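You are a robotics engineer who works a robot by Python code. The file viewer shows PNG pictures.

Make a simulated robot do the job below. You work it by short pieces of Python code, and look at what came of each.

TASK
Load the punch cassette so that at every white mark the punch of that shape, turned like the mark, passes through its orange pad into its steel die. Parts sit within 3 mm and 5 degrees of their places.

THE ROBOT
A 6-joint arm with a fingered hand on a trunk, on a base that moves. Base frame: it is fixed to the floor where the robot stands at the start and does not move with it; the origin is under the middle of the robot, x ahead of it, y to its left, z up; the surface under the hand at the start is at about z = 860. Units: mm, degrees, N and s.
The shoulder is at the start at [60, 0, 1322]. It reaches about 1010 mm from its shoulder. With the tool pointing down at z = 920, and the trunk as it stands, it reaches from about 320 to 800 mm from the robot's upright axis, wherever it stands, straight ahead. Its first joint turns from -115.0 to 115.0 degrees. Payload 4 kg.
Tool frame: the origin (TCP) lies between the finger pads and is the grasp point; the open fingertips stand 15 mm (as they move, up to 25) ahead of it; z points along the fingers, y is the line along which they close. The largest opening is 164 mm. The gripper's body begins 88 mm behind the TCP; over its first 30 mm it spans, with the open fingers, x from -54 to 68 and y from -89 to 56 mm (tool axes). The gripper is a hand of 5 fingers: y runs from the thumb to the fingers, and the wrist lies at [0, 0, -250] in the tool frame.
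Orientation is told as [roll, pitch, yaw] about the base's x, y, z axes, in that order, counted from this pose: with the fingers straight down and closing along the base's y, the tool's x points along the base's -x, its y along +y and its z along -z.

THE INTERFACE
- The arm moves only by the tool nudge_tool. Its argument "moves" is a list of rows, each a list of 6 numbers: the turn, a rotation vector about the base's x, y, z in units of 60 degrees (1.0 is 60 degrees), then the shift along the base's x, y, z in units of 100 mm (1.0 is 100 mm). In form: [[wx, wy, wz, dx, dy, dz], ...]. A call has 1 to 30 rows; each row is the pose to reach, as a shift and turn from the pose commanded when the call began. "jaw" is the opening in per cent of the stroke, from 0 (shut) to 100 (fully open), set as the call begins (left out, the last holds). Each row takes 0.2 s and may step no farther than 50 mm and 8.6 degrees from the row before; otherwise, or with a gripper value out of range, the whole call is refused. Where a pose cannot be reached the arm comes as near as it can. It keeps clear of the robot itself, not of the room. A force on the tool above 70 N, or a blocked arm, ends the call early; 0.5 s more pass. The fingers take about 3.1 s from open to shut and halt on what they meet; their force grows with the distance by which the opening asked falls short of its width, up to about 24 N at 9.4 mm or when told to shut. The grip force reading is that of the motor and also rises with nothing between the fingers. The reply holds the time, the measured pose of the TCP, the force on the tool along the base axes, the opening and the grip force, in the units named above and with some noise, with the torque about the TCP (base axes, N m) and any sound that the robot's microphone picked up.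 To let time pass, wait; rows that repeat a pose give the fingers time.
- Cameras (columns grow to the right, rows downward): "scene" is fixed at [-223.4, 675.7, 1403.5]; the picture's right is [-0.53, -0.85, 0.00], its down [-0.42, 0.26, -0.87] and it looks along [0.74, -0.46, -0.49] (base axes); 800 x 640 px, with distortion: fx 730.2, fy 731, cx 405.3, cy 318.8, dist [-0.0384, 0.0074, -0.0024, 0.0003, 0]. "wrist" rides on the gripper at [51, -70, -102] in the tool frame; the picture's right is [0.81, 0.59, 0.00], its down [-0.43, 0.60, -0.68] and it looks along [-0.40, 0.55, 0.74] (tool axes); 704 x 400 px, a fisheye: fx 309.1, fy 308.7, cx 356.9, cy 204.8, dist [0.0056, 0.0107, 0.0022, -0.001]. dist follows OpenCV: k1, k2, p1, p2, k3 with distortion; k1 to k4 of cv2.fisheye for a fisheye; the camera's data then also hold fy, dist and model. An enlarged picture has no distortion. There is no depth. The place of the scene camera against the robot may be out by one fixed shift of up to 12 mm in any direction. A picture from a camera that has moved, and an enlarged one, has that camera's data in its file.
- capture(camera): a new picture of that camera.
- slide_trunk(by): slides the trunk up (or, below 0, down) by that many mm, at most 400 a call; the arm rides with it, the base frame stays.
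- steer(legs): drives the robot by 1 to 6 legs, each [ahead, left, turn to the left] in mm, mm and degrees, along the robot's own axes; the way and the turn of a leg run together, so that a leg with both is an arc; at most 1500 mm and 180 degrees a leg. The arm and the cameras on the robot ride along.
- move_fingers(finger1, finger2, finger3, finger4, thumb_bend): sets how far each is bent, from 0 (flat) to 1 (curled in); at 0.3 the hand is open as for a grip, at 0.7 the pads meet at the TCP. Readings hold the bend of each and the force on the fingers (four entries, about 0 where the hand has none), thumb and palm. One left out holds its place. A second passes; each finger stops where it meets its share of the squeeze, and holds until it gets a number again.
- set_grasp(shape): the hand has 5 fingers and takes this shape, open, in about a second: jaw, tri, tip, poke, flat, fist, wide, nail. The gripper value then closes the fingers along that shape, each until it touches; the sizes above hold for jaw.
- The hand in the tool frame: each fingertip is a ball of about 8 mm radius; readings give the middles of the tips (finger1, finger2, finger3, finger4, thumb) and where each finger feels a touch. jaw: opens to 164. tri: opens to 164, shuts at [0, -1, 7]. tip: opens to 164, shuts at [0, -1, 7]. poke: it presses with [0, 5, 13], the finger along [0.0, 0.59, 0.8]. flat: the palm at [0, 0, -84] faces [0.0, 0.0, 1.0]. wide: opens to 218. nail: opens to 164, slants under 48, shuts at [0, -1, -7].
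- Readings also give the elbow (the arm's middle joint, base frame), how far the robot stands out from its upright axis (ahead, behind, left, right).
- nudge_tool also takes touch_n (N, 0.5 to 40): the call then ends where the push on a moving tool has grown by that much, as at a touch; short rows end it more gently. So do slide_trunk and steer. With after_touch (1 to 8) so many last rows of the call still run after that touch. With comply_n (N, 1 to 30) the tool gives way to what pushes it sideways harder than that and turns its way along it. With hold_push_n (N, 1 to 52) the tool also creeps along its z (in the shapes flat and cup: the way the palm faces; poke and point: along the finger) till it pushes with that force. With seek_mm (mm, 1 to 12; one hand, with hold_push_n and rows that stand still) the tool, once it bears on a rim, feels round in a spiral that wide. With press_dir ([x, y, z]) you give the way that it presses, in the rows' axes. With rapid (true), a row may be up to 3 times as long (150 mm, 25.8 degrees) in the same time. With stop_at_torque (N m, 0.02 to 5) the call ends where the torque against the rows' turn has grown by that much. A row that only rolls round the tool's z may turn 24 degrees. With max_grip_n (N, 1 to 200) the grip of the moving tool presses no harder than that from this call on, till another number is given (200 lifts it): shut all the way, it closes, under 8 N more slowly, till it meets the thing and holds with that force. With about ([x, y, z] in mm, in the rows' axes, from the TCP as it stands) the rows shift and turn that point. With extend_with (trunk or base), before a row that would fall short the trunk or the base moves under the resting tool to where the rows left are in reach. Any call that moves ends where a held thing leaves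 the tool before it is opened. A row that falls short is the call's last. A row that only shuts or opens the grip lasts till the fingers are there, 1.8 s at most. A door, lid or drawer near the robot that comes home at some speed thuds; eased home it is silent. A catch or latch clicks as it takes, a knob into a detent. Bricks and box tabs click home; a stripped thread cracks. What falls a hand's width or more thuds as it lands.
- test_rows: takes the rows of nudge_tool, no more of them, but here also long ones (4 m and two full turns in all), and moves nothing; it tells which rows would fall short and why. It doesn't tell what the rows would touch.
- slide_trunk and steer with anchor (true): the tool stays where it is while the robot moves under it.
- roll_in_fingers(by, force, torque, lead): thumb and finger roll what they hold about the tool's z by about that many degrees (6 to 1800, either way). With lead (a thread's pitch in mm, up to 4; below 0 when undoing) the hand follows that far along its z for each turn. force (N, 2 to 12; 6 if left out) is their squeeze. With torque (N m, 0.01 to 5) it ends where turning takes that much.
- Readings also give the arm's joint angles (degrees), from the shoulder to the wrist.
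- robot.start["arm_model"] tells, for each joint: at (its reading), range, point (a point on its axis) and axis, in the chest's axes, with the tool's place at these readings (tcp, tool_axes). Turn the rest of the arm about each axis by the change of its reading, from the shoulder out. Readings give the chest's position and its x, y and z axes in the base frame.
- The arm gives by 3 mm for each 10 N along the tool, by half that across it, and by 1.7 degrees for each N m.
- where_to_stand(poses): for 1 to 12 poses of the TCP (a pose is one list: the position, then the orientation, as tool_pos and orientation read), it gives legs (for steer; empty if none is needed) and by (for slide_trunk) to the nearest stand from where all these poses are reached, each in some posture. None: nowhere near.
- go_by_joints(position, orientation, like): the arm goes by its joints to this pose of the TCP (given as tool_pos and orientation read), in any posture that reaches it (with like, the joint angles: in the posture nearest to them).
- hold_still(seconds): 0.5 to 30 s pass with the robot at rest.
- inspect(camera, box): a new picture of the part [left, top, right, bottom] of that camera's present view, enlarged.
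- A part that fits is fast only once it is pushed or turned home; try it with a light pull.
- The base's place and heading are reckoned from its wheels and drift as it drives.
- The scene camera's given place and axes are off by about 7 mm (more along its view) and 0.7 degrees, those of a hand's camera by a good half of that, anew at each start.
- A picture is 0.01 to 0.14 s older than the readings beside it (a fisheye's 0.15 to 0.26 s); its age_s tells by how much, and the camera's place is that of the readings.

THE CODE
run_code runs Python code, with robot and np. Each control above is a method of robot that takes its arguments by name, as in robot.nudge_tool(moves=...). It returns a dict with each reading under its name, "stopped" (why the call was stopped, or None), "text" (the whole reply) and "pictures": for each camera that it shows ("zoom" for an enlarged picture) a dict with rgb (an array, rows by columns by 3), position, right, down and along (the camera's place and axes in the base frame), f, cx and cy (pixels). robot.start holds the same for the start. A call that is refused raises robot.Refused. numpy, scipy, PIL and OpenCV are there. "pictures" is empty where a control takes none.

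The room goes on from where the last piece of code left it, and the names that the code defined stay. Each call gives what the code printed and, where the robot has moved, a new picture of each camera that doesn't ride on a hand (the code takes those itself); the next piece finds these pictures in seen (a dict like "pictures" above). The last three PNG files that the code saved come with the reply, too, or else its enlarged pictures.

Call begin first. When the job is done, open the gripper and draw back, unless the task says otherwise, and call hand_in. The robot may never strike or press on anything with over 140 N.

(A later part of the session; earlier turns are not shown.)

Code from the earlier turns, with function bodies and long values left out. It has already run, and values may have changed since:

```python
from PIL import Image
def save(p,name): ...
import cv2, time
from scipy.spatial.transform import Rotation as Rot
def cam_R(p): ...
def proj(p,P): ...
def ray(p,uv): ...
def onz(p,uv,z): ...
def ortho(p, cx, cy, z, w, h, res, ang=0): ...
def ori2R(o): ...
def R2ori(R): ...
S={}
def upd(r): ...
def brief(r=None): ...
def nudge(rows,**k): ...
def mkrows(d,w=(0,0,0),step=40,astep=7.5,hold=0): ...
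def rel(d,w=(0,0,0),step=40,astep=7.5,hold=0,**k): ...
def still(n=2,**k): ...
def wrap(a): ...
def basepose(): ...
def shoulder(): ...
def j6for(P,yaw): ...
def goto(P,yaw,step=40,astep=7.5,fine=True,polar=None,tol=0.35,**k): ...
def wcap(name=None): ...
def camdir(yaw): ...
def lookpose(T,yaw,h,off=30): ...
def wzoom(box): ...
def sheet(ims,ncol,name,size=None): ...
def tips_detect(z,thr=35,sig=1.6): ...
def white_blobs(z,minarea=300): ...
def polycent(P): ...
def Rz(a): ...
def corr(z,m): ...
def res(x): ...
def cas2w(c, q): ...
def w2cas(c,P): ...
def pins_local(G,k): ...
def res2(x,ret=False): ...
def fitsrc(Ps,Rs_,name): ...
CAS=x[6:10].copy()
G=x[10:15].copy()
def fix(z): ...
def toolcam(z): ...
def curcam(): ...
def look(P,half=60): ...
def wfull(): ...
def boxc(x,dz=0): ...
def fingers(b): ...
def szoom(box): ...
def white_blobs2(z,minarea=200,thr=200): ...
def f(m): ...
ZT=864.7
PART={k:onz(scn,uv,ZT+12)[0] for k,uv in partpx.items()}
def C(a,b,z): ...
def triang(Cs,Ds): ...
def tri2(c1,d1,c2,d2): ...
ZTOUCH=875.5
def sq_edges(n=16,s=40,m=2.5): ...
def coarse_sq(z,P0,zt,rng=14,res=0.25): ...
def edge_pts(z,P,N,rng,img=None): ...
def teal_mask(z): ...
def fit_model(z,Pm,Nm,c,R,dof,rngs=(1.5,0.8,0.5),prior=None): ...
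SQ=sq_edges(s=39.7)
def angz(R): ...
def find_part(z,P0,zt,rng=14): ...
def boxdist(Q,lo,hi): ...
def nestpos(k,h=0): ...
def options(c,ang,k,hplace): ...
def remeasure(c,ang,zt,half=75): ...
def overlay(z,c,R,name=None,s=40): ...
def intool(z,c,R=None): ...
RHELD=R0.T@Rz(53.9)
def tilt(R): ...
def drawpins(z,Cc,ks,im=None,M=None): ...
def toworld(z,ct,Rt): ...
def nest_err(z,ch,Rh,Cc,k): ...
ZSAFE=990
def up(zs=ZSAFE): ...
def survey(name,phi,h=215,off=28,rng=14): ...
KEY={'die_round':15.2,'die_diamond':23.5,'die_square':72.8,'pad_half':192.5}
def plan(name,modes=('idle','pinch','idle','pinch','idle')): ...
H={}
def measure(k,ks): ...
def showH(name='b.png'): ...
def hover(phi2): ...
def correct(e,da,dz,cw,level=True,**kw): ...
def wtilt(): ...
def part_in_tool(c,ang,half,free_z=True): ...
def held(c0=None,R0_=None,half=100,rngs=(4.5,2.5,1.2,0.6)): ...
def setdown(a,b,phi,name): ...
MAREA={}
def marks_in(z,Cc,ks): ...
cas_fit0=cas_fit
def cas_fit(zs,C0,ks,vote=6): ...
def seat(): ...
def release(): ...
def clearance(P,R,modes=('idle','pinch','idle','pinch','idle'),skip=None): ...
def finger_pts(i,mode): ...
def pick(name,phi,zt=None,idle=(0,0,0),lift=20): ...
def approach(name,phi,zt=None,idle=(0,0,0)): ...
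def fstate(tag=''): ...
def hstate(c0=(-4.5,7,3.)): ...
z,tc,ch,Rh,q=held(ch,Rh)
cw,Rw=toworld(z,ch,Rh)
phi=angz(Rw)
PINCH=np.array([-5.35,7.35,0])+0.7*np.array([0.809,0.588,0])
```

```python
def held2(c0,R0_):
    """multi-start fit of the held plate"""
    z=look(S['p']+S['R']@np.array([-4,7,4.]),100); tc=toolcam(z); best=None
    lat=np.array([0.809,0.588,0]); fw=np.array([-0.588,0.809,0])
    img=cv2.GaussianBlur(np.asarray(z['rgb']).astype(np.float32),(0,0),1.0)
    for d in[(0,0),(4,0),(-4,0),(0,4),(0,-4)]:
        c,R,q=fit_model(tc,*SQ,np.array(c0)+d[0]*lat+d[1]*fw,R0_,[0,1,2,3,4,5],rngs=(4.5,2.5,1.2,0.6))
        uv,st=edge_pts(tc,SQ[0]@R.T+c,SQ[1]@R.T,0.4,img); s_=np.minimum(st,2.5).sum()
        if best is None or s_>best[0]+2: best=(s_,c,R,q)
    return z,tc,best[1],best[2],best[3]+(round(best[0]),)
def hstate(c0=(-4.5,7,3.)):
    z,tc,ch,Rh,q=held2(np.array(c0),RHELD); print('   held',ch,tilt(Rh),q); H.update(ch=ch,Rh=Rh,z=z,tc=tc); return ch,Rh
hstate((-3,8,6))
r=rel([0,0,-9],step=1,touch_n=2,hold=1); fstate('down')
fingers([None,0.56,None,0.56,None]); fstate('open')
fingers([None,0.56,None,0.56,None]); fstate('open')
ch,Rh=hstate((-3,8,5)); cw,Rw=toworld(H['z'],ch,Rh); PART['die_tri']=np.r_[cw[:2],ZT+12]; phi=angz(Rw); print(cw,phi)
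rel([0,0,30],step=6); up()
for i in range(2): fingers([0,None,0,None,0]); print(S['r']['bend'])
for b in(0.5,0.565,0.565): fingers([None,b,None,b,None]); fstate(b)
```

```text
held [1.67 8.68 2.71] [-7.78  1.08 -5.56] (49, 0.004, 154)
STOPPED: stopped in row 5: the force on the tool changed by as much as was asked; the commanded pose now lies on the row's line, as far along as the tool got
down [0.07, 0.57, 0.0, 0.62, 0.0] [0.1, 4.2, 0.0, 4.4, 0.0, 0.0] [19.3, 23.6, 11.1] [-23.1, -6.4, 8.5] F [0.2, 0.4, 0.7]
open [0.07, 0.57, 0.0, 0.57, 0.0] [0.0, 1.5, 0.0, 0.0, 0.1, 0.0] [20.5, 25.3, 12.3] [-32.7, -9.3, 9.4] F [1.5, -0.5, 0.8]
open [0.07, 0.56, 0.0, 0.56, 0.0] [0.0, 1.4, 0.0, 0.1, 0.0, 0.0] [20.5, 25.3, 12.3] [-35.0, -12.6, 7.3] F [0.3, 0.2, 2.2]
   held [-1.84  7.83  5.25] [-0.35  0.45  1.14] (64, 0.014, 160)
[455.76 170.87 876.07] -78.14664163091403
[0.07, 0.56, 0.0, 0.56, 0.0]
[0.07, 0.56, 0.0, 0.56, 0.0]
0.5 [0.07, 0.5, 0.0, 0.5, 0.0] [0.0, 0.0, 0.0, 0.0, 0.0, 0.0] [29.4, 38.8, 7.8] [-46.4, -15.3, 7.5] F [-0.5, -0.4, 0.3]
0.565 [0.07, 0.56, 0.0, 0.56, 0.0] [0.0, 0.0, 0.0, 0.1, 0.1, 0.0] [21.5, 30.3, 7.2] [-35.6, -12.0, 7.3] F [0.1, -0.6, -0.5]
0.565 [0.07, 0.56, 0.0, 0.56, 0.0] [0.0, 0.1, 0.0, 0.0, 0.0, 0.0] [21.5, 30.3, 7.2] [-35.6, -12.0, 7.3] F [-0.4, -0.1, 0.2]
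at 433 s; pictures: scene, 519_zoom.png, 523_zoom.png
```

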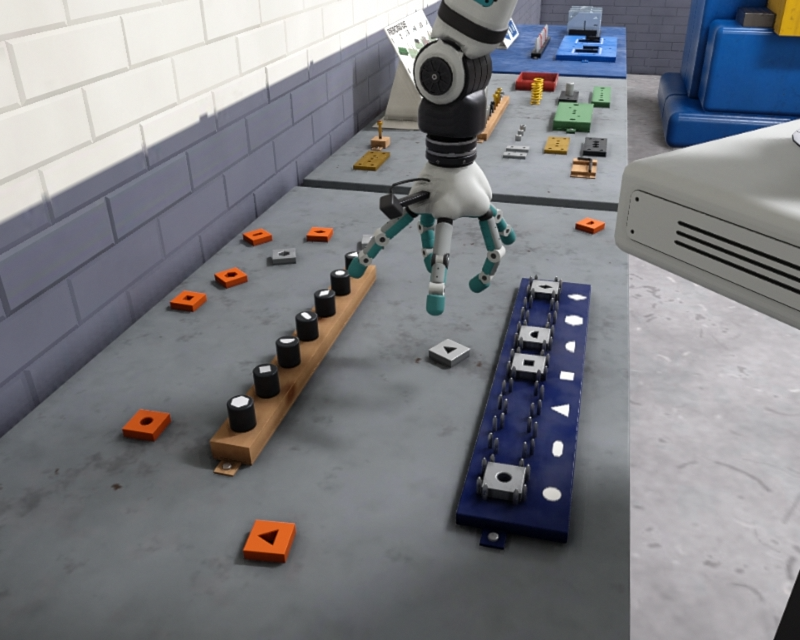

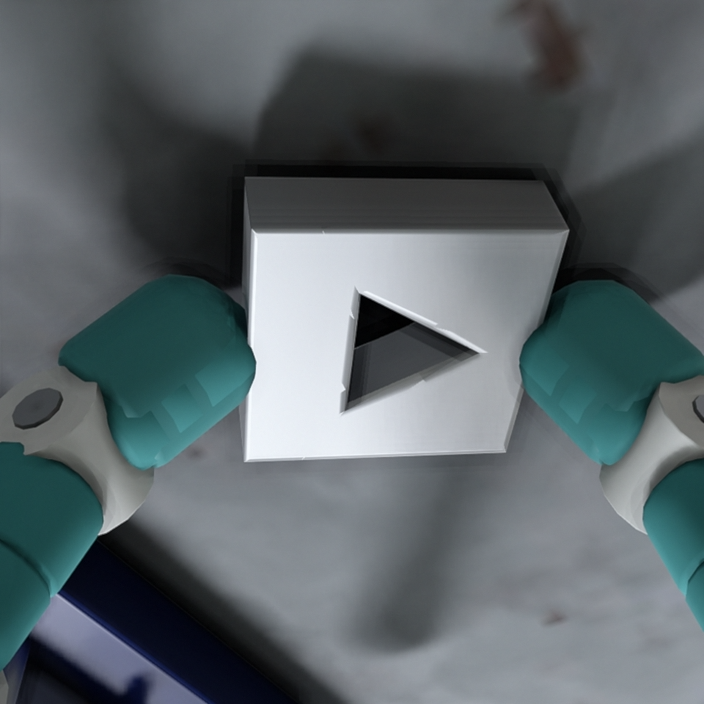

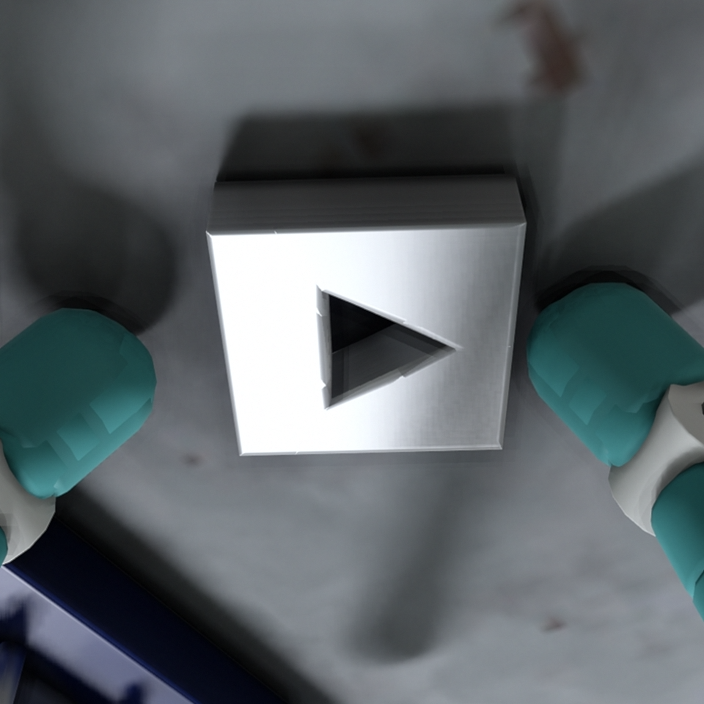

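```python
def part_in_tool(c,ang,half,free_z=True):
    z=look(c,half)
    c,R,q=fit_model(z,*SQ,c,Rz(ang),[0,1,5],rngs=(4,2,1))
    c,R,q=fit_model(z,*SQ,c,R,[0,1,2,5],rngs=(1.5,0.8,0.5),prior=np.array([0,0,0.08,0,0,0]))
    return z,c,angz(R),q
PINCH=np.array([-5.35,7.35,0])+0.5*np.array([0.809,0.588,0])
GZ=2.2
def approach(name,phi,zt=None,modes=('idle','pinch','idle','pinch','idle')):
    zt=ZT+12 if zt is None else zt
    c=PART[name].copy(); c[2]=zt; ang=phi; yaw=phi-53.9
    up()
    for b in(0.53,0.565): fingers([None,b,None,b,None])
    P=np.r_[c[:2],ZSAFE]-9.1*camdir(yaw); goto(P,yaw,fine=False)
    z=look(c,70); c,a,q=find_part(z,c,zt,10); ang=phi+((a-phi+45)%90-45); yaw=ang-53.9
    assert abs(ang-phi)<6 and q[0]>40,(c,a,q)
    P=np.r_[c[:2],zt+26]-9.1*camdir(yaw)
    cl=clearance(P-[0,0,25],ori2R([0,0,yaw]),modes); print(cl); assert min(cl.values())>3
    r=goto(P,yaw,step=20,fine=False)
    assert not r['stopped']
    z,c,ang,q=part_in_tool(c,ang,80); ct=intool(z,c); print('pre',ct,round(ang,1),q)
    assert abs(ct[2]-26)<7 and np.linalg.norm(ct[:2]-PINCH[:2])<6
    e=S['R']@np.r_[(ct-PINCH)[:2],0]; w=np.degrees(Rot.from_matrix(ori2R([0,0,ang-53.9])@S['R'].T).as_rotvec())
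    rel([e[0],e[1],-(ct[2]-14)],w,step=8)
    r=rel([0,0,-10],step=3,touch_n=3)
    for it in range(5):
        z,c,ang,q=part_in_tool(np.r_[c[:2],zt],ang,100); ct=intool(z,c); print('at',ct,round(ang,1),q)
        if it==4 or not(np.linalg.norm(ct[:2]-PINCH[:2])>1.1 or abs(ct[2]-GZ)>0.8): break
        e=0.7*S['R']@np.r_[(ct-PINCH)[:2],0]; rel([e[0],e[1],-0.7*(ct[2]-GZ)],step=2,touch_n=3)
    H['name']=name; PART[name]=np.r_[c[:2],zt]
def grip():
    fingers([None,0.585,None,0.585,None]); fstate(0.585)
    ff=S['r']['finger forces']
    if max(ff[1],ff[3])>0.25:
        rel([0,0,1.0]); fingers([None,0.585,None,0.585,None]); fstate('raised')
    for b in(0.61,0.64): fingers([None,b,None,b,None]); fstate(b)
    rel([0,0,10],step=1.5,hold=2); fstate('lift')
    ch,Rh=hstate((-3.7,6.1,6.5)); overlay(H['tc'],ch,Rh,'a.png'); t=tilt(Rh); ff=S['r']['finger forces']
    return np.abs(t).max()<3.5 and min(ff[1],ff[3])>3.3 and np.linalg.norm(ch[:2]-[-3.7,6.1])<4.5
approach('die_tri',phi); print(grip())
```

```text
{'rack': 44, 'pun': 56, 'wall': 375, 'pins': 21, 'load': 40}
pre [-6.53  7.51 28.35] -77.2 (64, 0.073)
at [-4.25  7.51  4.86] -76.8 (64, 0.048)
at [-4.15  7.46  2.15] -76.7 (64, 0.05)
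0.585 [0.07, 0.58, 0.0, 0.58, 0.0] [0.1, 0.0, 0.1, 0.1, 0.0, 0.1] [19.1, 26.6, 7.1] [-31.5, -10.0, 7.5] F [-0.1, 0.4, -0.5]
0.61 [0.07, 0.61, 0.0, 0.61, 0.0] [0.0, 4.9, 0.0, 4.8, 0.0, 0.0] [15.8, 20.6, 7.4] [-26.3, -9.2, 7.4] F [0.4, 0.0, -0.2]
0.64 [0.07, 0.6, 0.0, 0.59, 0.0] [0.0, 8.1, 0.0, 11.9, 0.0, 0.1] [15.4, 20.9, 9.4] [-25.9, -9.0, 9.9] F [0.5, 1.5, 6.6]
lift [0.07, 0.61, 0.0, 0.58, 0.0] [0.1, 6.3, 0.0, 6.4, 0.1, 0.0] [12.8, 21.7, 8.7] [-27.9, -9.8, 11.3] F [-0.1, -0.3, -1.0]
   held [-7.07  5.81  5.11] [ 2.5  -1.56 -1.33] (48, 0.05, 150)
True
at 444 s; pictures: scene, a.png
```

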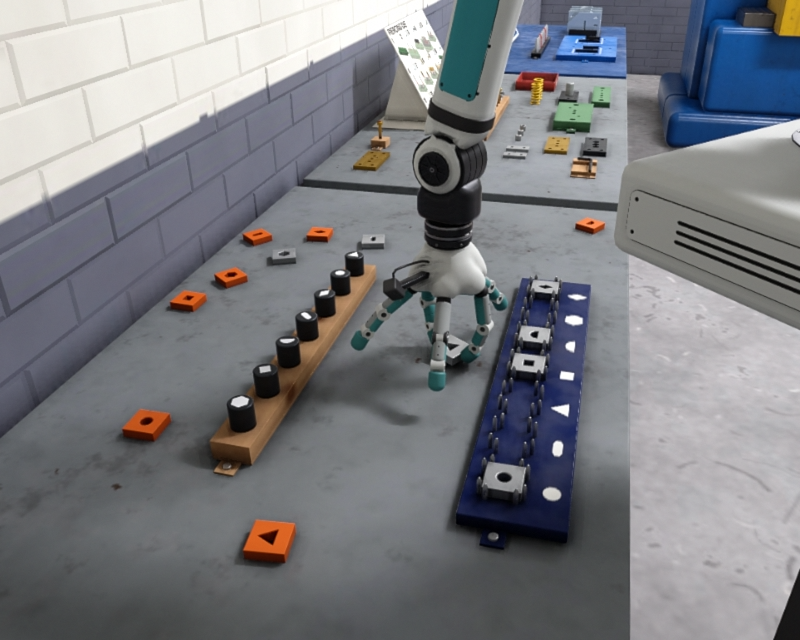

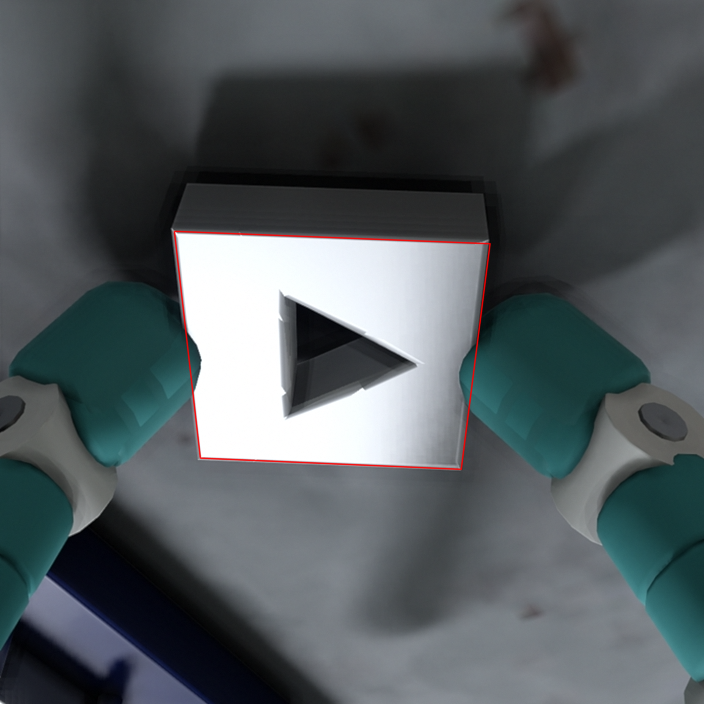

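```python
hover(-48); fstate()
seat()
```

```text
t 450.4 pos [295.7, 186.6, 926.1] ori [0.0, 0.2, -100.5] F [0.2, -1.1, -1.3] M [0.04, 0.02, 0.01] open 123.2 gf 6.3 ff [0.0, 6.3, 0.0, 6.4, 0.0, 0.0]
  held [-6.65  4.65  3.87] [ 2.53 -2.61 -1.15] (48, 0.03) cas [409.9  -20.29 881.72 -48.06] (26, 2, 0.092) err [ -1.75  -1.55 -28.91] -0.23
 [0.07, 0.61, 0.0, 0.58, 0.0] [0.0, 6.3, 0.0, 6.4, 0.0, 0.0] [12.9, 21.5, 8.7] [-27.9, -9.8, 11.3] F [0.2, -1.1, -1.3]
  held [-6.48  4.44  3.74] [ 2.75 -3.14 -1.18] (50, 0.006) cas [410.17 -19.41 880.37 -48.07] (27, 2, 0.095) err [  0.23   0.91 -23.35] 0.09
  held [-6.52  4.49  3.82] [ 2.74 -3.22 -1.17] (50, 0.009) cas [411.52 -19.51 879.84 -47.98] (27, 2, 0.127) err [  0.99   0.97 -23.45] 0.1
  held [-6.51  4.46  3.78] [ 2.73 -3.19 -1.21] (50, 0.008) cas [410.   -19.97 880.59 -48.02] (25, 2, 0.097) err [  0.55  -0.25 -22.7 ] 0.17
  held [-6.53  4.48  3.82] [ 2.73 -3.24 -1.17] (50, 0.003) cas [410.64 -20.46 880.38 -48.09] (22, 2, 0.122) err [ -0.    -0.86 -16.79] 0.06
STOPPED: stopped in row 17: the force on the tool changed by as much as was asked; the commanded pose now lies on the row's line, as far along as the tool got
t 459.0 pos [294.4, 186.0, 895.6] ori [-2.7, -0.7, -100.8] F [1.7, 0.3, 0.2] M [-0.01, 0.03, 0.03] open 123.2 gf 7.2 ff [0.0, 8.0, 0.0, 6.3, 0.0, 0.1]
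  held [-6.27  4.26  3.24] [ 2.54 -1.82 -0.85] (50, 0.032) cas [409.84 -19.91 880.32 -48.03] (27, 4, 0.09) err [ 0.26 -0.25 -0.27] -0.26
tilt 0.40121117288389346
t 459.9 pos [294.4, 186.1, 895.2] ori [-2.7, -0.7, -100.9] F [-0.7, 0.5, 0.3] M [-0.03, 0.0, -0.02] open 123.2 gf 0.1 ff [0.0, 0.0, 0.0, 0.0, 0.0, 0.0]
  held [-6.32  4.45  2.89] [ 2.44 -1.92 -0.82] (64, 0.024) cas [409.97 -19.85 880.26 -48.02] (32, 4, 0.107) err [ 0.22 -0.21 -0.24] -0.22
SEATED die_tri [ 0.22 -0.21 -0.24] -0.2211003278889052 0.34577419630350475
at 461 s; pictures: scene, b.png
```

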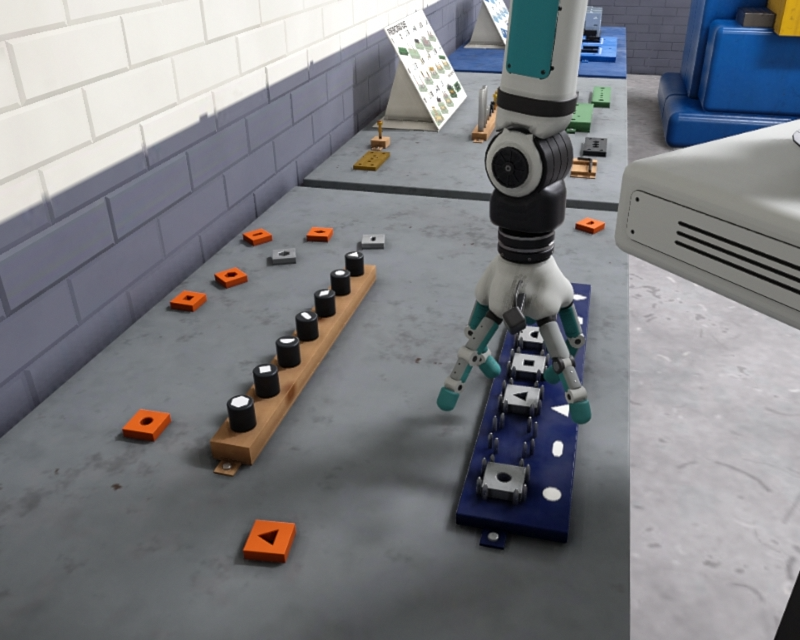

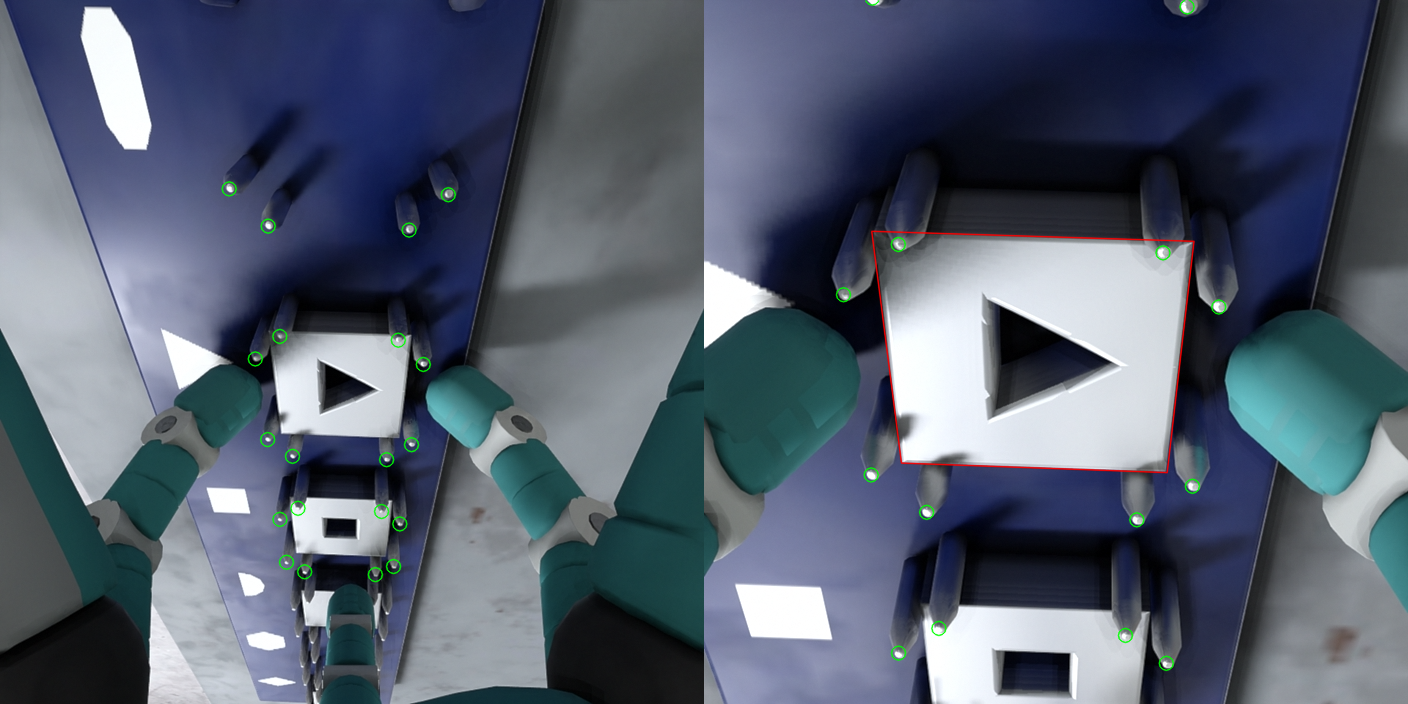

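```python
up(); goto([430,60,1080],-50,fine=False); 
r=upd(robot.steer(legs=[[0,0,42]])); print(r['robot x, y, heading'],r['chest position'],r['tool_pos'],r['stopped'])
r=upd(robot.steer(legs=[[0,-400,0]])); print(r['robot x, y, heading'],r['chest position'],r['tool_pos'],r['stopped'])
print(w2cas(CAS,r['chest position']),basepose()); print(r['text'])
p=wfull(); save(p,'w0.png')
```

```text
[-0.4, -2.3, 41.6] [-1.8, 2.2, 1322.9] [280.1, 330.6, 1079.9] None
[266.8, -296.4, 41.5] [269.9, -297.9, 1321.3] [550.3, 30.9, 1080.8] None
[ 111.78 -291.75  441.15] (array([ 269.9, -297.9]), np.float64(41.79769654160867))
time: 469.7
tool_pos: [550.3, 30.9, 1080.8]
orientation: [0.0, 0.2, -8.0]
ft_force: [0.3, -0.4, 0.1]
moment: [0.05, 0.02, 0.01]
opening: 123.2
grasp_force: 0.0
shape: fingers
bend: [0.07, 0.57, 0.0, 0.57, 0.0]
finger forces: [0.0, 0.1, 0.0, 0.1, 0.1, 0.1]
fingertips: [[111.7, -35.4, -10.2], [20.6, 28.2, 6.9], [-69.6, 94.9, -10.8], [-34.0, -10.8, 7.1], [0.5, -118.9, -13.7]]
joint angles: [-9.0, 14.6, 0.0, 133.6, 0.2, 31.9, -31.3]
elbow: [392.2, -162.5, 1654.4]
trunk travel left (down, up): [-850.0, 140.0]
robot x, y, heading: [266.8, -296.4, 41.5]
stands out: [558.0, 336.0, 318.0, 309.0]
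chest position: [269.9, -297.9, 1321.3]
chest axes: [[0.7455, 0.6665, -0.001], [-0.6665, 0.7455, 0.0013], [0.0016, -0.0003, 1.0]]
at 470 s; pictures: scene, w0.png
```

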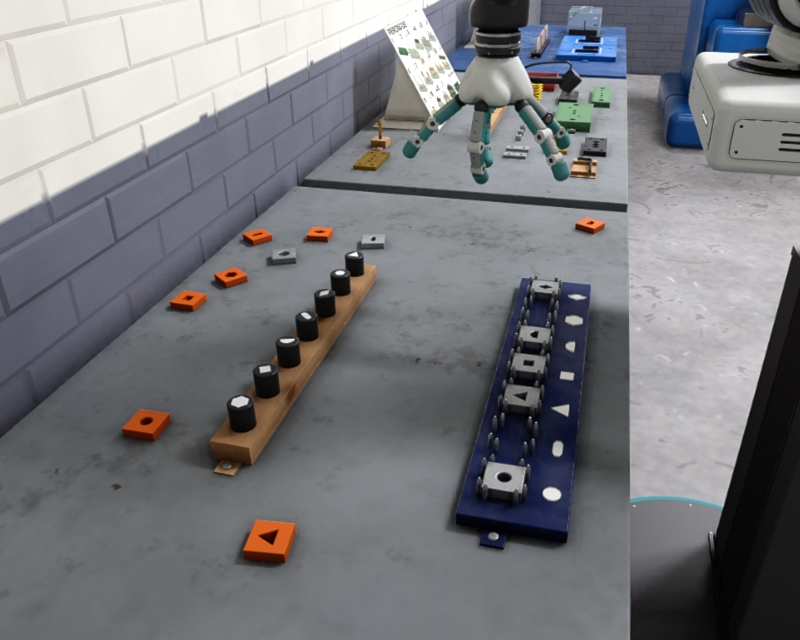

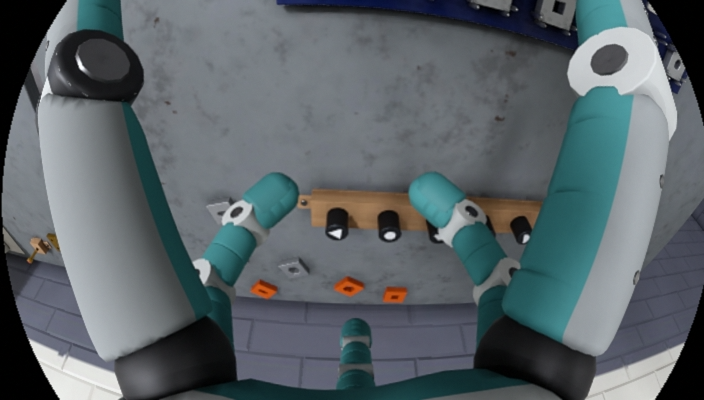

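```python
r=upd(robot.steer(legs=[[140,0,0]])); print(r['robot x, y, heading'],r['tool_pos'],r['stopped'],w2cas(CAS,r['chest position']))
def relocalize(k=2,phi=132):
    global CAS
    T=nestpos(k,0)+Rz(CAS[3])@np.array([0,-20,0]); yaw=phi-53.9
    up(); goto(lookpose(T,yaw,230,25),yaw,fine=False); upd(robot.hold_still(seconds=0.5))
    z=fix(wzoom([217,0,497,280]))
    # coarse shift from the marks
    ds=[]
    for c_ in white_blobs2(z,150,185):
        ce,ar=polycent(w2cas(CAS,onz(z,c_,CAS[2]))); j=int(round(ce[0]/G[0]))+5
        if 0<=j<7 and abs(ce[1])<22 and 0.85<ar/MAREA[j]<1.25: ds.append(ce-[(j-5)*G[0],0])
    print('marks',np.array(ds))
    C0=CAS.copy()
    if ds: C0[:3]=cas2w(CAS,np.r_[np.median(ds,0),0])
    Cc,info,M=cas_fit0([z],C0,[j for j in range(7) if abs(j-k)<=2],vote=4); print(Cc,info)
    Image.fromarray(drawpins(z,Cc,range(7))).save('b.png')
    Cc[2]=CAS[2]
    for n in PART:
        zz_=PART[n][2]; PART[n]=cas2w(Cc,w2cas(CAS,PART[n])); PART[n][2]=zz_
    for n in KEY: KEY[n]+=Cc[3]-CAS[3]
    CAS=Cc
relocalize(3,132)
```

```text
[371.4, -197.0, 41.7] [652.8, 127.9, 1080.6] None [ 108.74 -150.79  440.95]
marks [[-3.61  0.22]
 [-3.43 -0.18]]
[408.94 -18.   881.05 -48.41] (22, 0.049)
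at 475 s; pictures: scene, b.png
```

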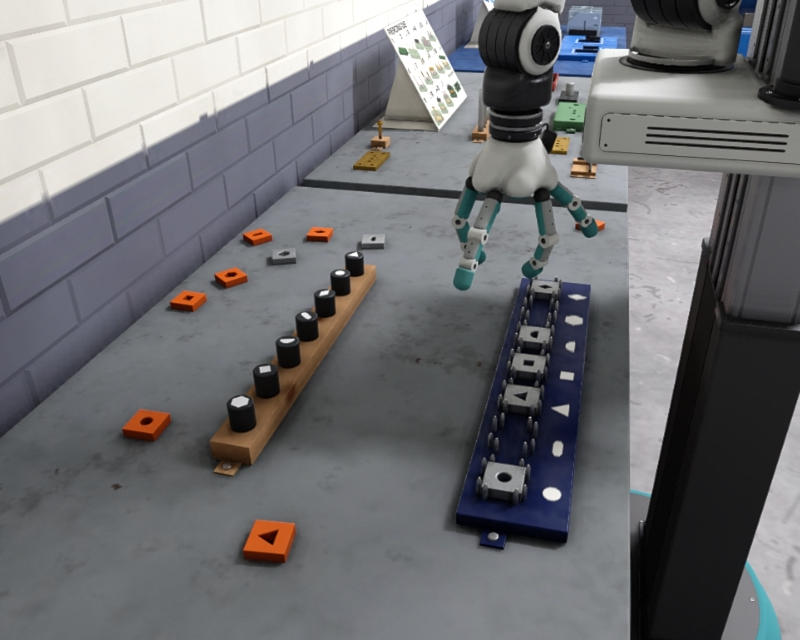

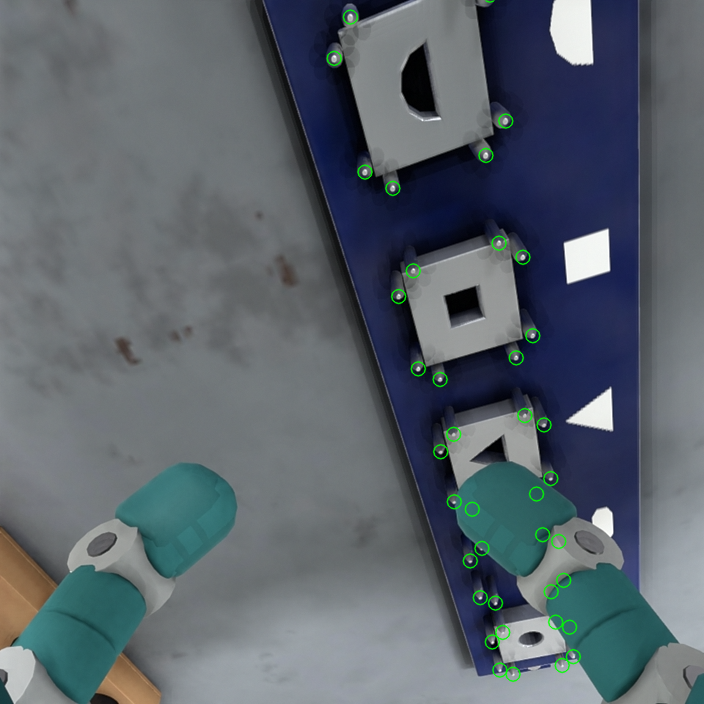

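```python
brief(); print(w2cas(CAS,S['p']),S['r']['joint angles'])
def upd(r):
    S['r']=r; S['p']=np.array(r['tool_pos'],float); S['R']=ori2R(r['orientation']); S['o']=np.array(r['orientation'],float)
    if r.get('stopped'): print('STOPPED:',r['stopped'])
    else:
        for l in r['text'].split('\n'):
            if 'short' in l or 'reach' in l: print('NOTE:',l)
    return r
goto(C(60,260,1030),0,fine=False); brief()
ims=[survey('die_oblong',42),survey('die_hex',42),survey('pad_diamond',42)]
for n in('pad_oblong','pad_hex','pad_square'):
    ims.append(survey(n,42,h=215,off=44)); print(w2cas(CAS,S['p']))
sheet(ims,3,'s.png')
```

```text
t 474.7 pos [396.2, 127.8, 1022.3] ori [-0.3, 0.4, 60.1] F [-0.1, 0.0, -0.4] M [0.0, 0.01, -0.01] open 123.2 gf 0.0 ff [0.0, 0.1, 0.0, 0.1, 0.0, 0.0]
[-117.49   87.26  142.15] [-51.8, 16.6, 0.0, 146.7, 0.2, 17.1, -56.7]
t 476.9 pos [644.6, 108.9, 1030.7] ori [0.0, 0.1, -0.1] F [0.0, 0.2, 0.8] M [0.0, 0.0, -0.03] open 123.2 gf 0.1 ff [0.0, 0.1, 0.1, 0.0, 0.0, 0.0]
die_oblong [838.91  62.34 876.7 ] 56.9 (64, 0.067) [225.35 374.9   -3.45]
die_hex [872.6  224.32 876.7 ] 66.1 (64, 0.066) [126.58 507.62  -3.45]
pad_diamond [924.51 127.35 876.7 ] 47.3 (64, 0.116) [233.55 482.07  -3.45]
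pad_oblong [979.53 228.03 876.7 ] 5.2 (64, 0.067) [194.78 590.05  -3.45]
[195.37 465.94 109.75]
pad_hex [844.33 334.82 876.7 ] 5.8 (64, 0.094) [ 25.17 559.83  -3.45]
[ 28.32 436.52 108.35]
pad_square [803.74 419.74 876.7 ] 39.3 (64, 0.064) [-65.29 585.85  -3.45]
[-58.54 461.74 110.25]
at 488 s; pictures: scene, s.png
```

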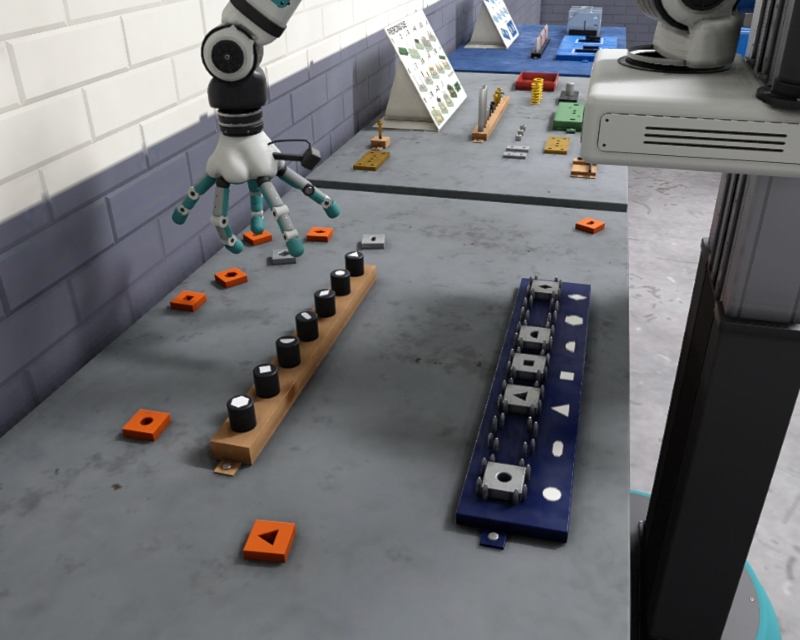

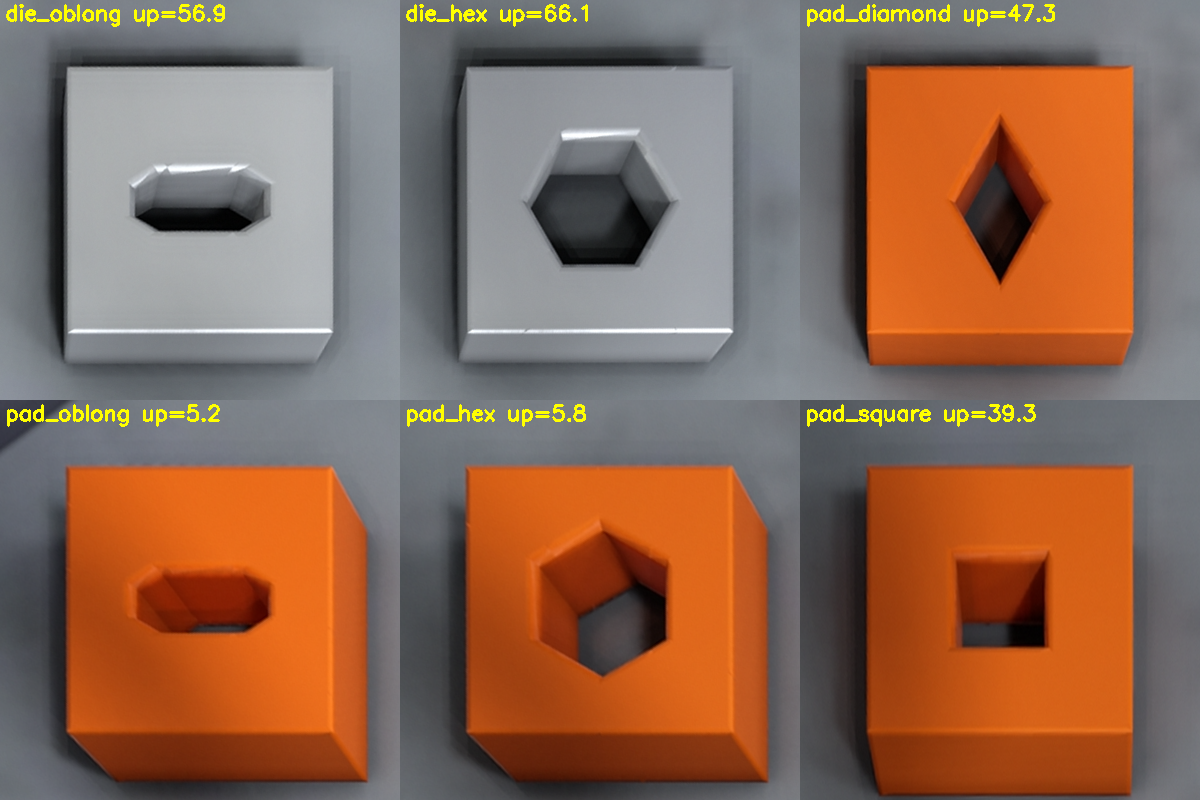

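```python
KEY.update(die_oblong=56.9,die_hex=66.1,pad_diamond=47.3,pad_oblong=5.2,pad_hex=95.8,pad_square=39.3)
for n in('die_oblong','die_hex','pad_diamond','pad_hex','pad_oblong','pad_square'):
    o=plan(n)
    print('    wall:',[(round(KEY[n]+90*j),clearance(np.r_[PART[n][:2],ZTOUCH+1.5]-9.1*camdir(KEY[n]+90*j-53.9),ori2R([0,0,KEY[n]+90*j-53.9]))['wall']) for j in range(4)])
```

```text
die_oblong reach 478.0 431.0
   (56.9, np.float64(41.6), -66, 36, 72, 57, 'rack')
   (56.9, np.float64(-138.4), -66, -146, 72, 57, 'rack')
   (146.9, np.float64(131.6), -156, -55, 23, 11, 'rack')
   (146.9, np.float64(-48.4), -156, 125, 23, 11, 'rack')
   (-123.1, np.float64(-138.4), 115, -146, 78, 57, 'rack')
   (-123.1, np.float64(41.6), 115, 36, 78, 57, 'rack')
   (-33.1, np.float64(-48.4), 26, 125, 36, 11, 'rack')
   (-33.1, np.float64(131.6), 26, -55, 36, 11, 'rack')
    wall: [(57, 164), (147, 175), (237, 150), (327, 209)]
die_hex reach 597.0 179.0
   (66.1, np.float64(41.6), -62, 5, 13, 57, 'rack')
   (156.1, np.float64(131.6), -153, -90, 30, 11, 'wall')
   (156.1, np.float64(-48.4), -153, 95, 30, 11, 'wall')
   (-113.9, np.float64(41.6), 118, 5, 12, 57, 'wall')
   (-23.9, np.float64(-48.4), 29, 95, 17, 11, 'rack')
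   (-23.9, np.float64(131.6), 29, -90, 17, 11, 'rack')
    wall: [(66, 37), (156, 30), (246, 12), (336, 78)]
pad_diamond reach 584.0 144.0
   (47.3, np.float64(41.6), -54, -20, 54, 65, 'wall')
   (47.3, np.float64(-138.4), -54, 158, 54, 65, 'wall')
   (137.3, np.float64(131.6), -145, -114, 83, 19, 'wall')
   (137.3, np.float64(-48.4), -145, 73, 83, 41, 'wall')
   (-132.7, np.float64(-138.4), 126, 158, 51, 65, 'wall')
   (-132.7, np.float64(41.6), 126, -20, 51, 65, 'wall')
   (-42.7, np.float64(-48.4), 37, 73, 48, 41, 'rack')
   (-42.7, np.float64(131.6), 37, -114, 48, 19, 'rack')
    wall: [(47, 54), (137, 83), (227, 51), (317, 101)]
pad_hex reach 655.0 179.0
   (95.8, np.float64(41.6), -83, 5, 21, 65, 'wall')
   (5.8, np.float64(-48.4), 8, 95, -4, 19, 'wall')
   (5.8, np.float64(131.6), 8, -90, -4, 19, 'wall')
    wall: [(96, 21), (186, -41), (276, -33), (366, -4)]
pad_oblong reach 684.0 431.0
    wall: [(5, -34), (95, -10), (185, -71), (275, -64)]
pad_square reach 698.0 295.0
    wall: [(39, -51), (129, -7), (219, -49), (309, -15)]
at 488 s; pictures: none, as the robot has not moved
```

```python
def grip(last=0.625):
    fingers([None,0.585,None,0.585,None]); fstate(0.585)
    ff=S['r']['finger forces']
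    if max(ff[1],ff[3])>0.25:
        rel([0,0,1.0]); fingers([None,0.585,None,0.585,None]); fstate('raised')
    for b in(0.61,last): fingers([None,b,None,b,None]); fstate(b)
    rel([0,0,10],step=1.5,hold=2); fstate('lift')
    ch,Rh=hstate((-3.7,6.1,5)); overlay(H['tc'],ch,Rh,'a.png'); t=tilt(Rh); ff=S['r']['finger forces']
    return np.abs(t).max()<3.5 and min(ff[1],ff[3])>3.3 and np.linalg.norm(ch[:2]-[-3.7,6.1])<4.5
approach('die_oblong',-33.1)
if grip(): hover(-48.4); fstate()
```

```text
{'rack': 35, 'pun': 58, 'wall': 208, 'pins': 201, 'load': 99}
pre [-5.18  6.57 28.01] -33.1 (64, 0.059)
at [-4.67  7.67  1.67] -33.0 (64, 0.058)
0.585 [0.07, 0.58, 0.0, 0.58, 0.0] [0.0, 0.0, 0.1, 0.0, 0.0, 0.0] [19.7, 27.0, 7.2] [-31.7, -10.2, 6.8] F [-0.4, -0.2, -0.6]
0.61 [0.07, 0.61, 0.0, 0.61, 0.0] [0.0, 4.9, 0.0, 4.9, 0.1, 0.0] [16.0, 21.3, 6.9] [-24.9, -9.2, 7.6] F [-0.4, 0.0, -1.0]
0.625 [0.07, 0.6, 0.0, 0.6, 0.0] [0.0, 6.9, 0.1, 7.3, 0.1, 0.0] [15.2, 22.6, 8.0] [-25.0, -8.9, 8.4] F [0.4, -0.5, 1.4]
lift [0.07, 0.6, 0.0, 0.6, 0.0] [0.0, 6.7, 0.0, 6.6, 0.1, 0.1] [16.9, 21.1, 9.8] [-25.0, -8.0, 7.7] F [-0.1, -0.7, -1.0]
   held [-4.45  7.62  4.51] [-0.37 -0.8   0.42] (48, 0.044, 144)
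t 513.5 pos [242.2, 241.3, 926.1] ori [0.0, -0.1, -102.7] F [1.5, -1.3, -1.9] M [0.04, 0.0, 0.0] open 123.2 gf 6.6 ff [0.1, 6.5, 0.0, 6.5, 0.0, 0.0]
  held [-3.73  7.08  3.66] [0.07 0.61 1.31] (48, 0.036) cas [408.31 -17.35 883.12 -48.19] (15, 3, 0.119) err [ -0.74   0.3  -27.41] -0.77
 [0.08, 0.6, 0.0, 0.6, 0.0] [0.1, 6.5, 0.0, 6.5, 0.0, 0.0] [16.9, 21.1, 9.8] [-25.0, -8.0, 7.7] F [1.5, -1.3, -1.9]
at 514 s; pictures: scene, a.png, b.png
```

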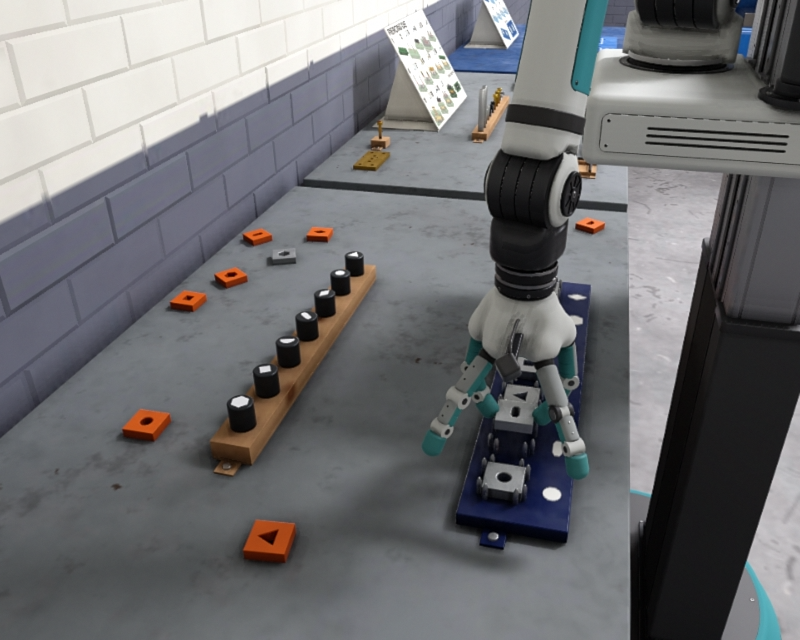

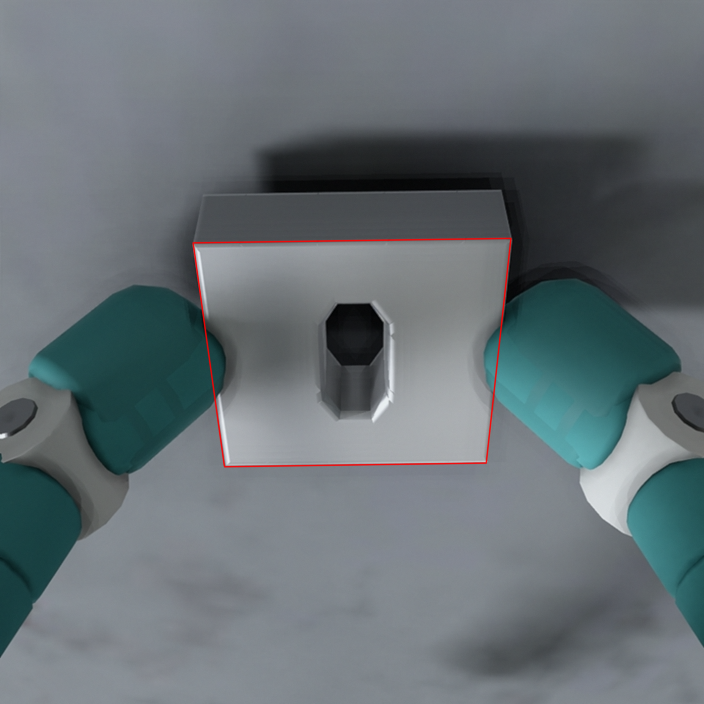

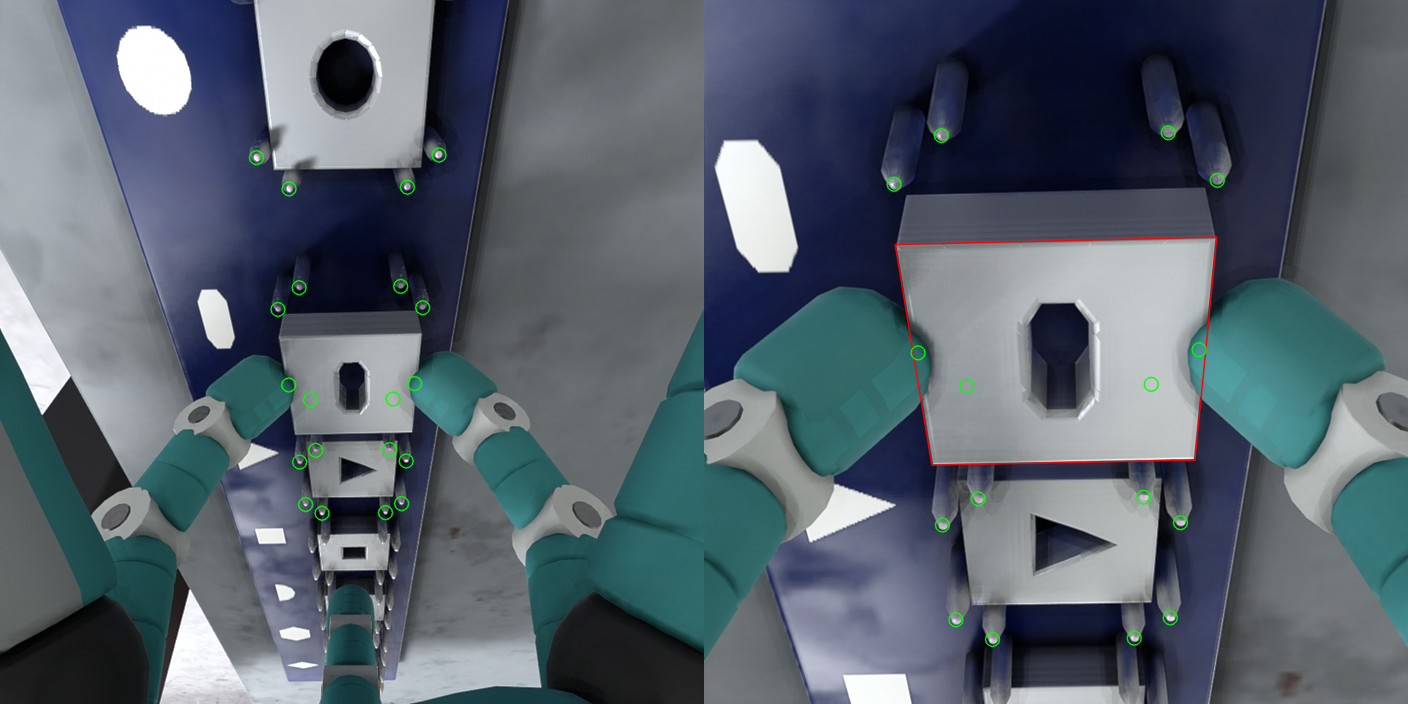

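```python
def setdown(a,b,phi):
    name=H['name']; yaw=phi-53.9
    if S['p'][2]<ZSAFE-3: rel([0,0,ZSAFE-S['p'][2]],step=15)
    P=C(a,b,ZSAFE)-9.1*camdir(yaw); r=goto(P,yaw,step=25,astep=6,fine=False); assert not r['stopped']
    P[2]=ZT+12+H['ch'][2]+9; cl=clearance(P-[0,0,9],ori2R([0,0,yaw])); print(cl); assert min(cl.values())>3
    goto(P,yaw,step=15)
    r=rel([0,0,-15],step=1.2,touch_n=2.0,hold=2); fstate('down')
    z,tc,ch,Rh,q=held(H['ch'],H['Rh']); cw,Rw=toworld(z,ch,Rh); print('down',cw,tilt(Rh))
    assert abs(cw[2]-ZT-12)<3
    fingers([None,0.58,None,0.58,None]); fstate('open'); rel([0,0,30],step=6)
    PART[name]=np.r_[cw[:2],ZT+12]; return angz(Rw)
if seat():
    approach('die_hex',-23.9)
    if grip():
        a_=setdown(-100,205,-48.4); KEY['die_hex']=a_+90; print(KEY['die_hex'])
```

```text
held [-3.69  7.03  3.61] [0.14 0.79 1.32] (49, 0.041) cas [408.32 -16.88 879.61 -48.29] (24, 2, 0.108) err [  1.93  -0.47 -23.34] -0.32
  held [-3.72  7.07  3.64] [0.12 0.63 1.31] (49, 0.013) cas [409.49 -17.29 880.82 -48.29] (25, 3, 0.113) err [  1.13   0.33 -23.02] -0.35
  held [-3.67  7.02  3.56] [0.11 0.77 1.32] (49, 0.049) cas [406.77 -18.46 880.06 -48.87] (26, 3, 0.165) err [  0.12   0.01 -23.94] -0.32
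  held [-3.29  6.72  3.34] [-0.09 -1.48  1.7 ] (49, 0.005) cas [408.45 -17.94 880.57 -48.34] (26, 3, 0.16) err [ -0.46  -0.27 -16.65] -0.22
STOPPED: stopped in row 16: the force on the tool changed by as much as was asked; the commanded pose now lies on the row's line, as far along as the tool got
t 521.5 pos [242.2, 242.4, 895.5] ori [0.0, -0.2, -103.7] F [-0.1, 1.0, -1.3] M [0.04, 0.02, 0.01] open 123.2 gf 3.0 ff [0.0, 3.1, 0.1, 2.3, 0.0, 0.1]
  held [-3.32  6.47  3.38] [ 0.05 -0.21  1.52] (49, 0.034) cas [408.09 -17.39 879.72 -48.33] (27, 2, 0.122) err [-0.   -0.53 -0.42] -0.05
tilt 0.3603004524493267
t 522.7 pos [242.3, 242.1, 895.8] ori [0.1, -0.3, -103.7] F [-0.4, -0.8, 0.1] M [-0.01, 0.01, 0.04] open 123.2 gf 0.0 ff [0.1, 0.0, 0.0, 0.0, 0.0, 0.0]
  held [-3.39  6.03  3.14] [ 0.19 -0.04  1.57] (64, 0.013) cas [408.18 -17.33 880.21 -48.33] (31, 3, 0.105) err [ 0.46 -0.22 -0.48] -0.1
SEATED die_oblong [ 0.46 -0.22 -0.48] -0.09674263942597605 0.25314012517612733
{'rack': 19, 'pun': 29, 'wall': 76, 'pins': 316, 'load': 99}
pre [-4.66  5.87 28.02] -23.9 (64, 0.062)
at [-4.86  7.24  4.93] -23.9 (64, 0.067)
at [-5.13  7.12  2.62] -23.8 (64, 0.068)
0.585 [0.08, 0.58, 0.0, 0.58, 0.0] [0.1, 0.1, 0.1, 0.0, 0.0, 0.0] [18.8, 25.4, 7.0] [-31.2, -9.4, 5.9] F [0.6, 0.2, 0.4]
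0.61 [0.08, 0.61, 0.0, 0.61, 0.0] [0.0, 4.8, 0.1, 4.7, 0.0, 0.1] [15.4, 21.8, 5.8] [-25.2, -8.7, 7.0] F [-0.4, -0.6, 0.1]
0.625 [0.08, 0.6, 0.0, 0.61, 0.0] [0.0, 7.2, 0.0, 7.4, 0.0, 0.0] [17.4, 20.5, 9.7] [-26.3, -7.0, 7.9] F [0.2, -0.5, 1.6]
lift [0.08, 0.6, 0.0, 0.61, 0.0] [0.1, 7.1, 0.1, 7.1, 0.0, 0.1] [17.4, 20.5, 9.7] [-26.3, -7.0, 7.9] F [-0.9, 1.0, -2.0]
   held [-5.24  9.33  4.09] [-0.63 -0.31  2.78] (48, 0.011, 146)
{'rack': 40, 'pun': 50, 'wall': 370, 'pins': 50, 'load': 55}
STOPPED: stopped in row 11: the force on the tool changed by as much as was asked; the commanded pose now lies on the row's line, as far along as the tool got
down [0.08, 0.6, 0.0, 0.61, 0.0] [0.1, 2.6, 0.0, 2.6, 0.1, 0.0] [15.7, 23.6, 7.9] [-24.0, -11.2, 7.3] F [-0.5, 0.4, -1.2]
down [499.51 193.14 876.52] [ 0.16 -0.23  3.28]
open [0.08, 0.57, 0.0, 0.57, 0.0] [0.0, 0.1, 0.1, 0.0, 0.0, 0.0] [19.9, 28.4, 6.7] [-34.6, -11.0, 5.8] F [0.6, -0.7, -0.7]
44.70507080815398
at 555 s; pictures: scene, b.png, a.png
```

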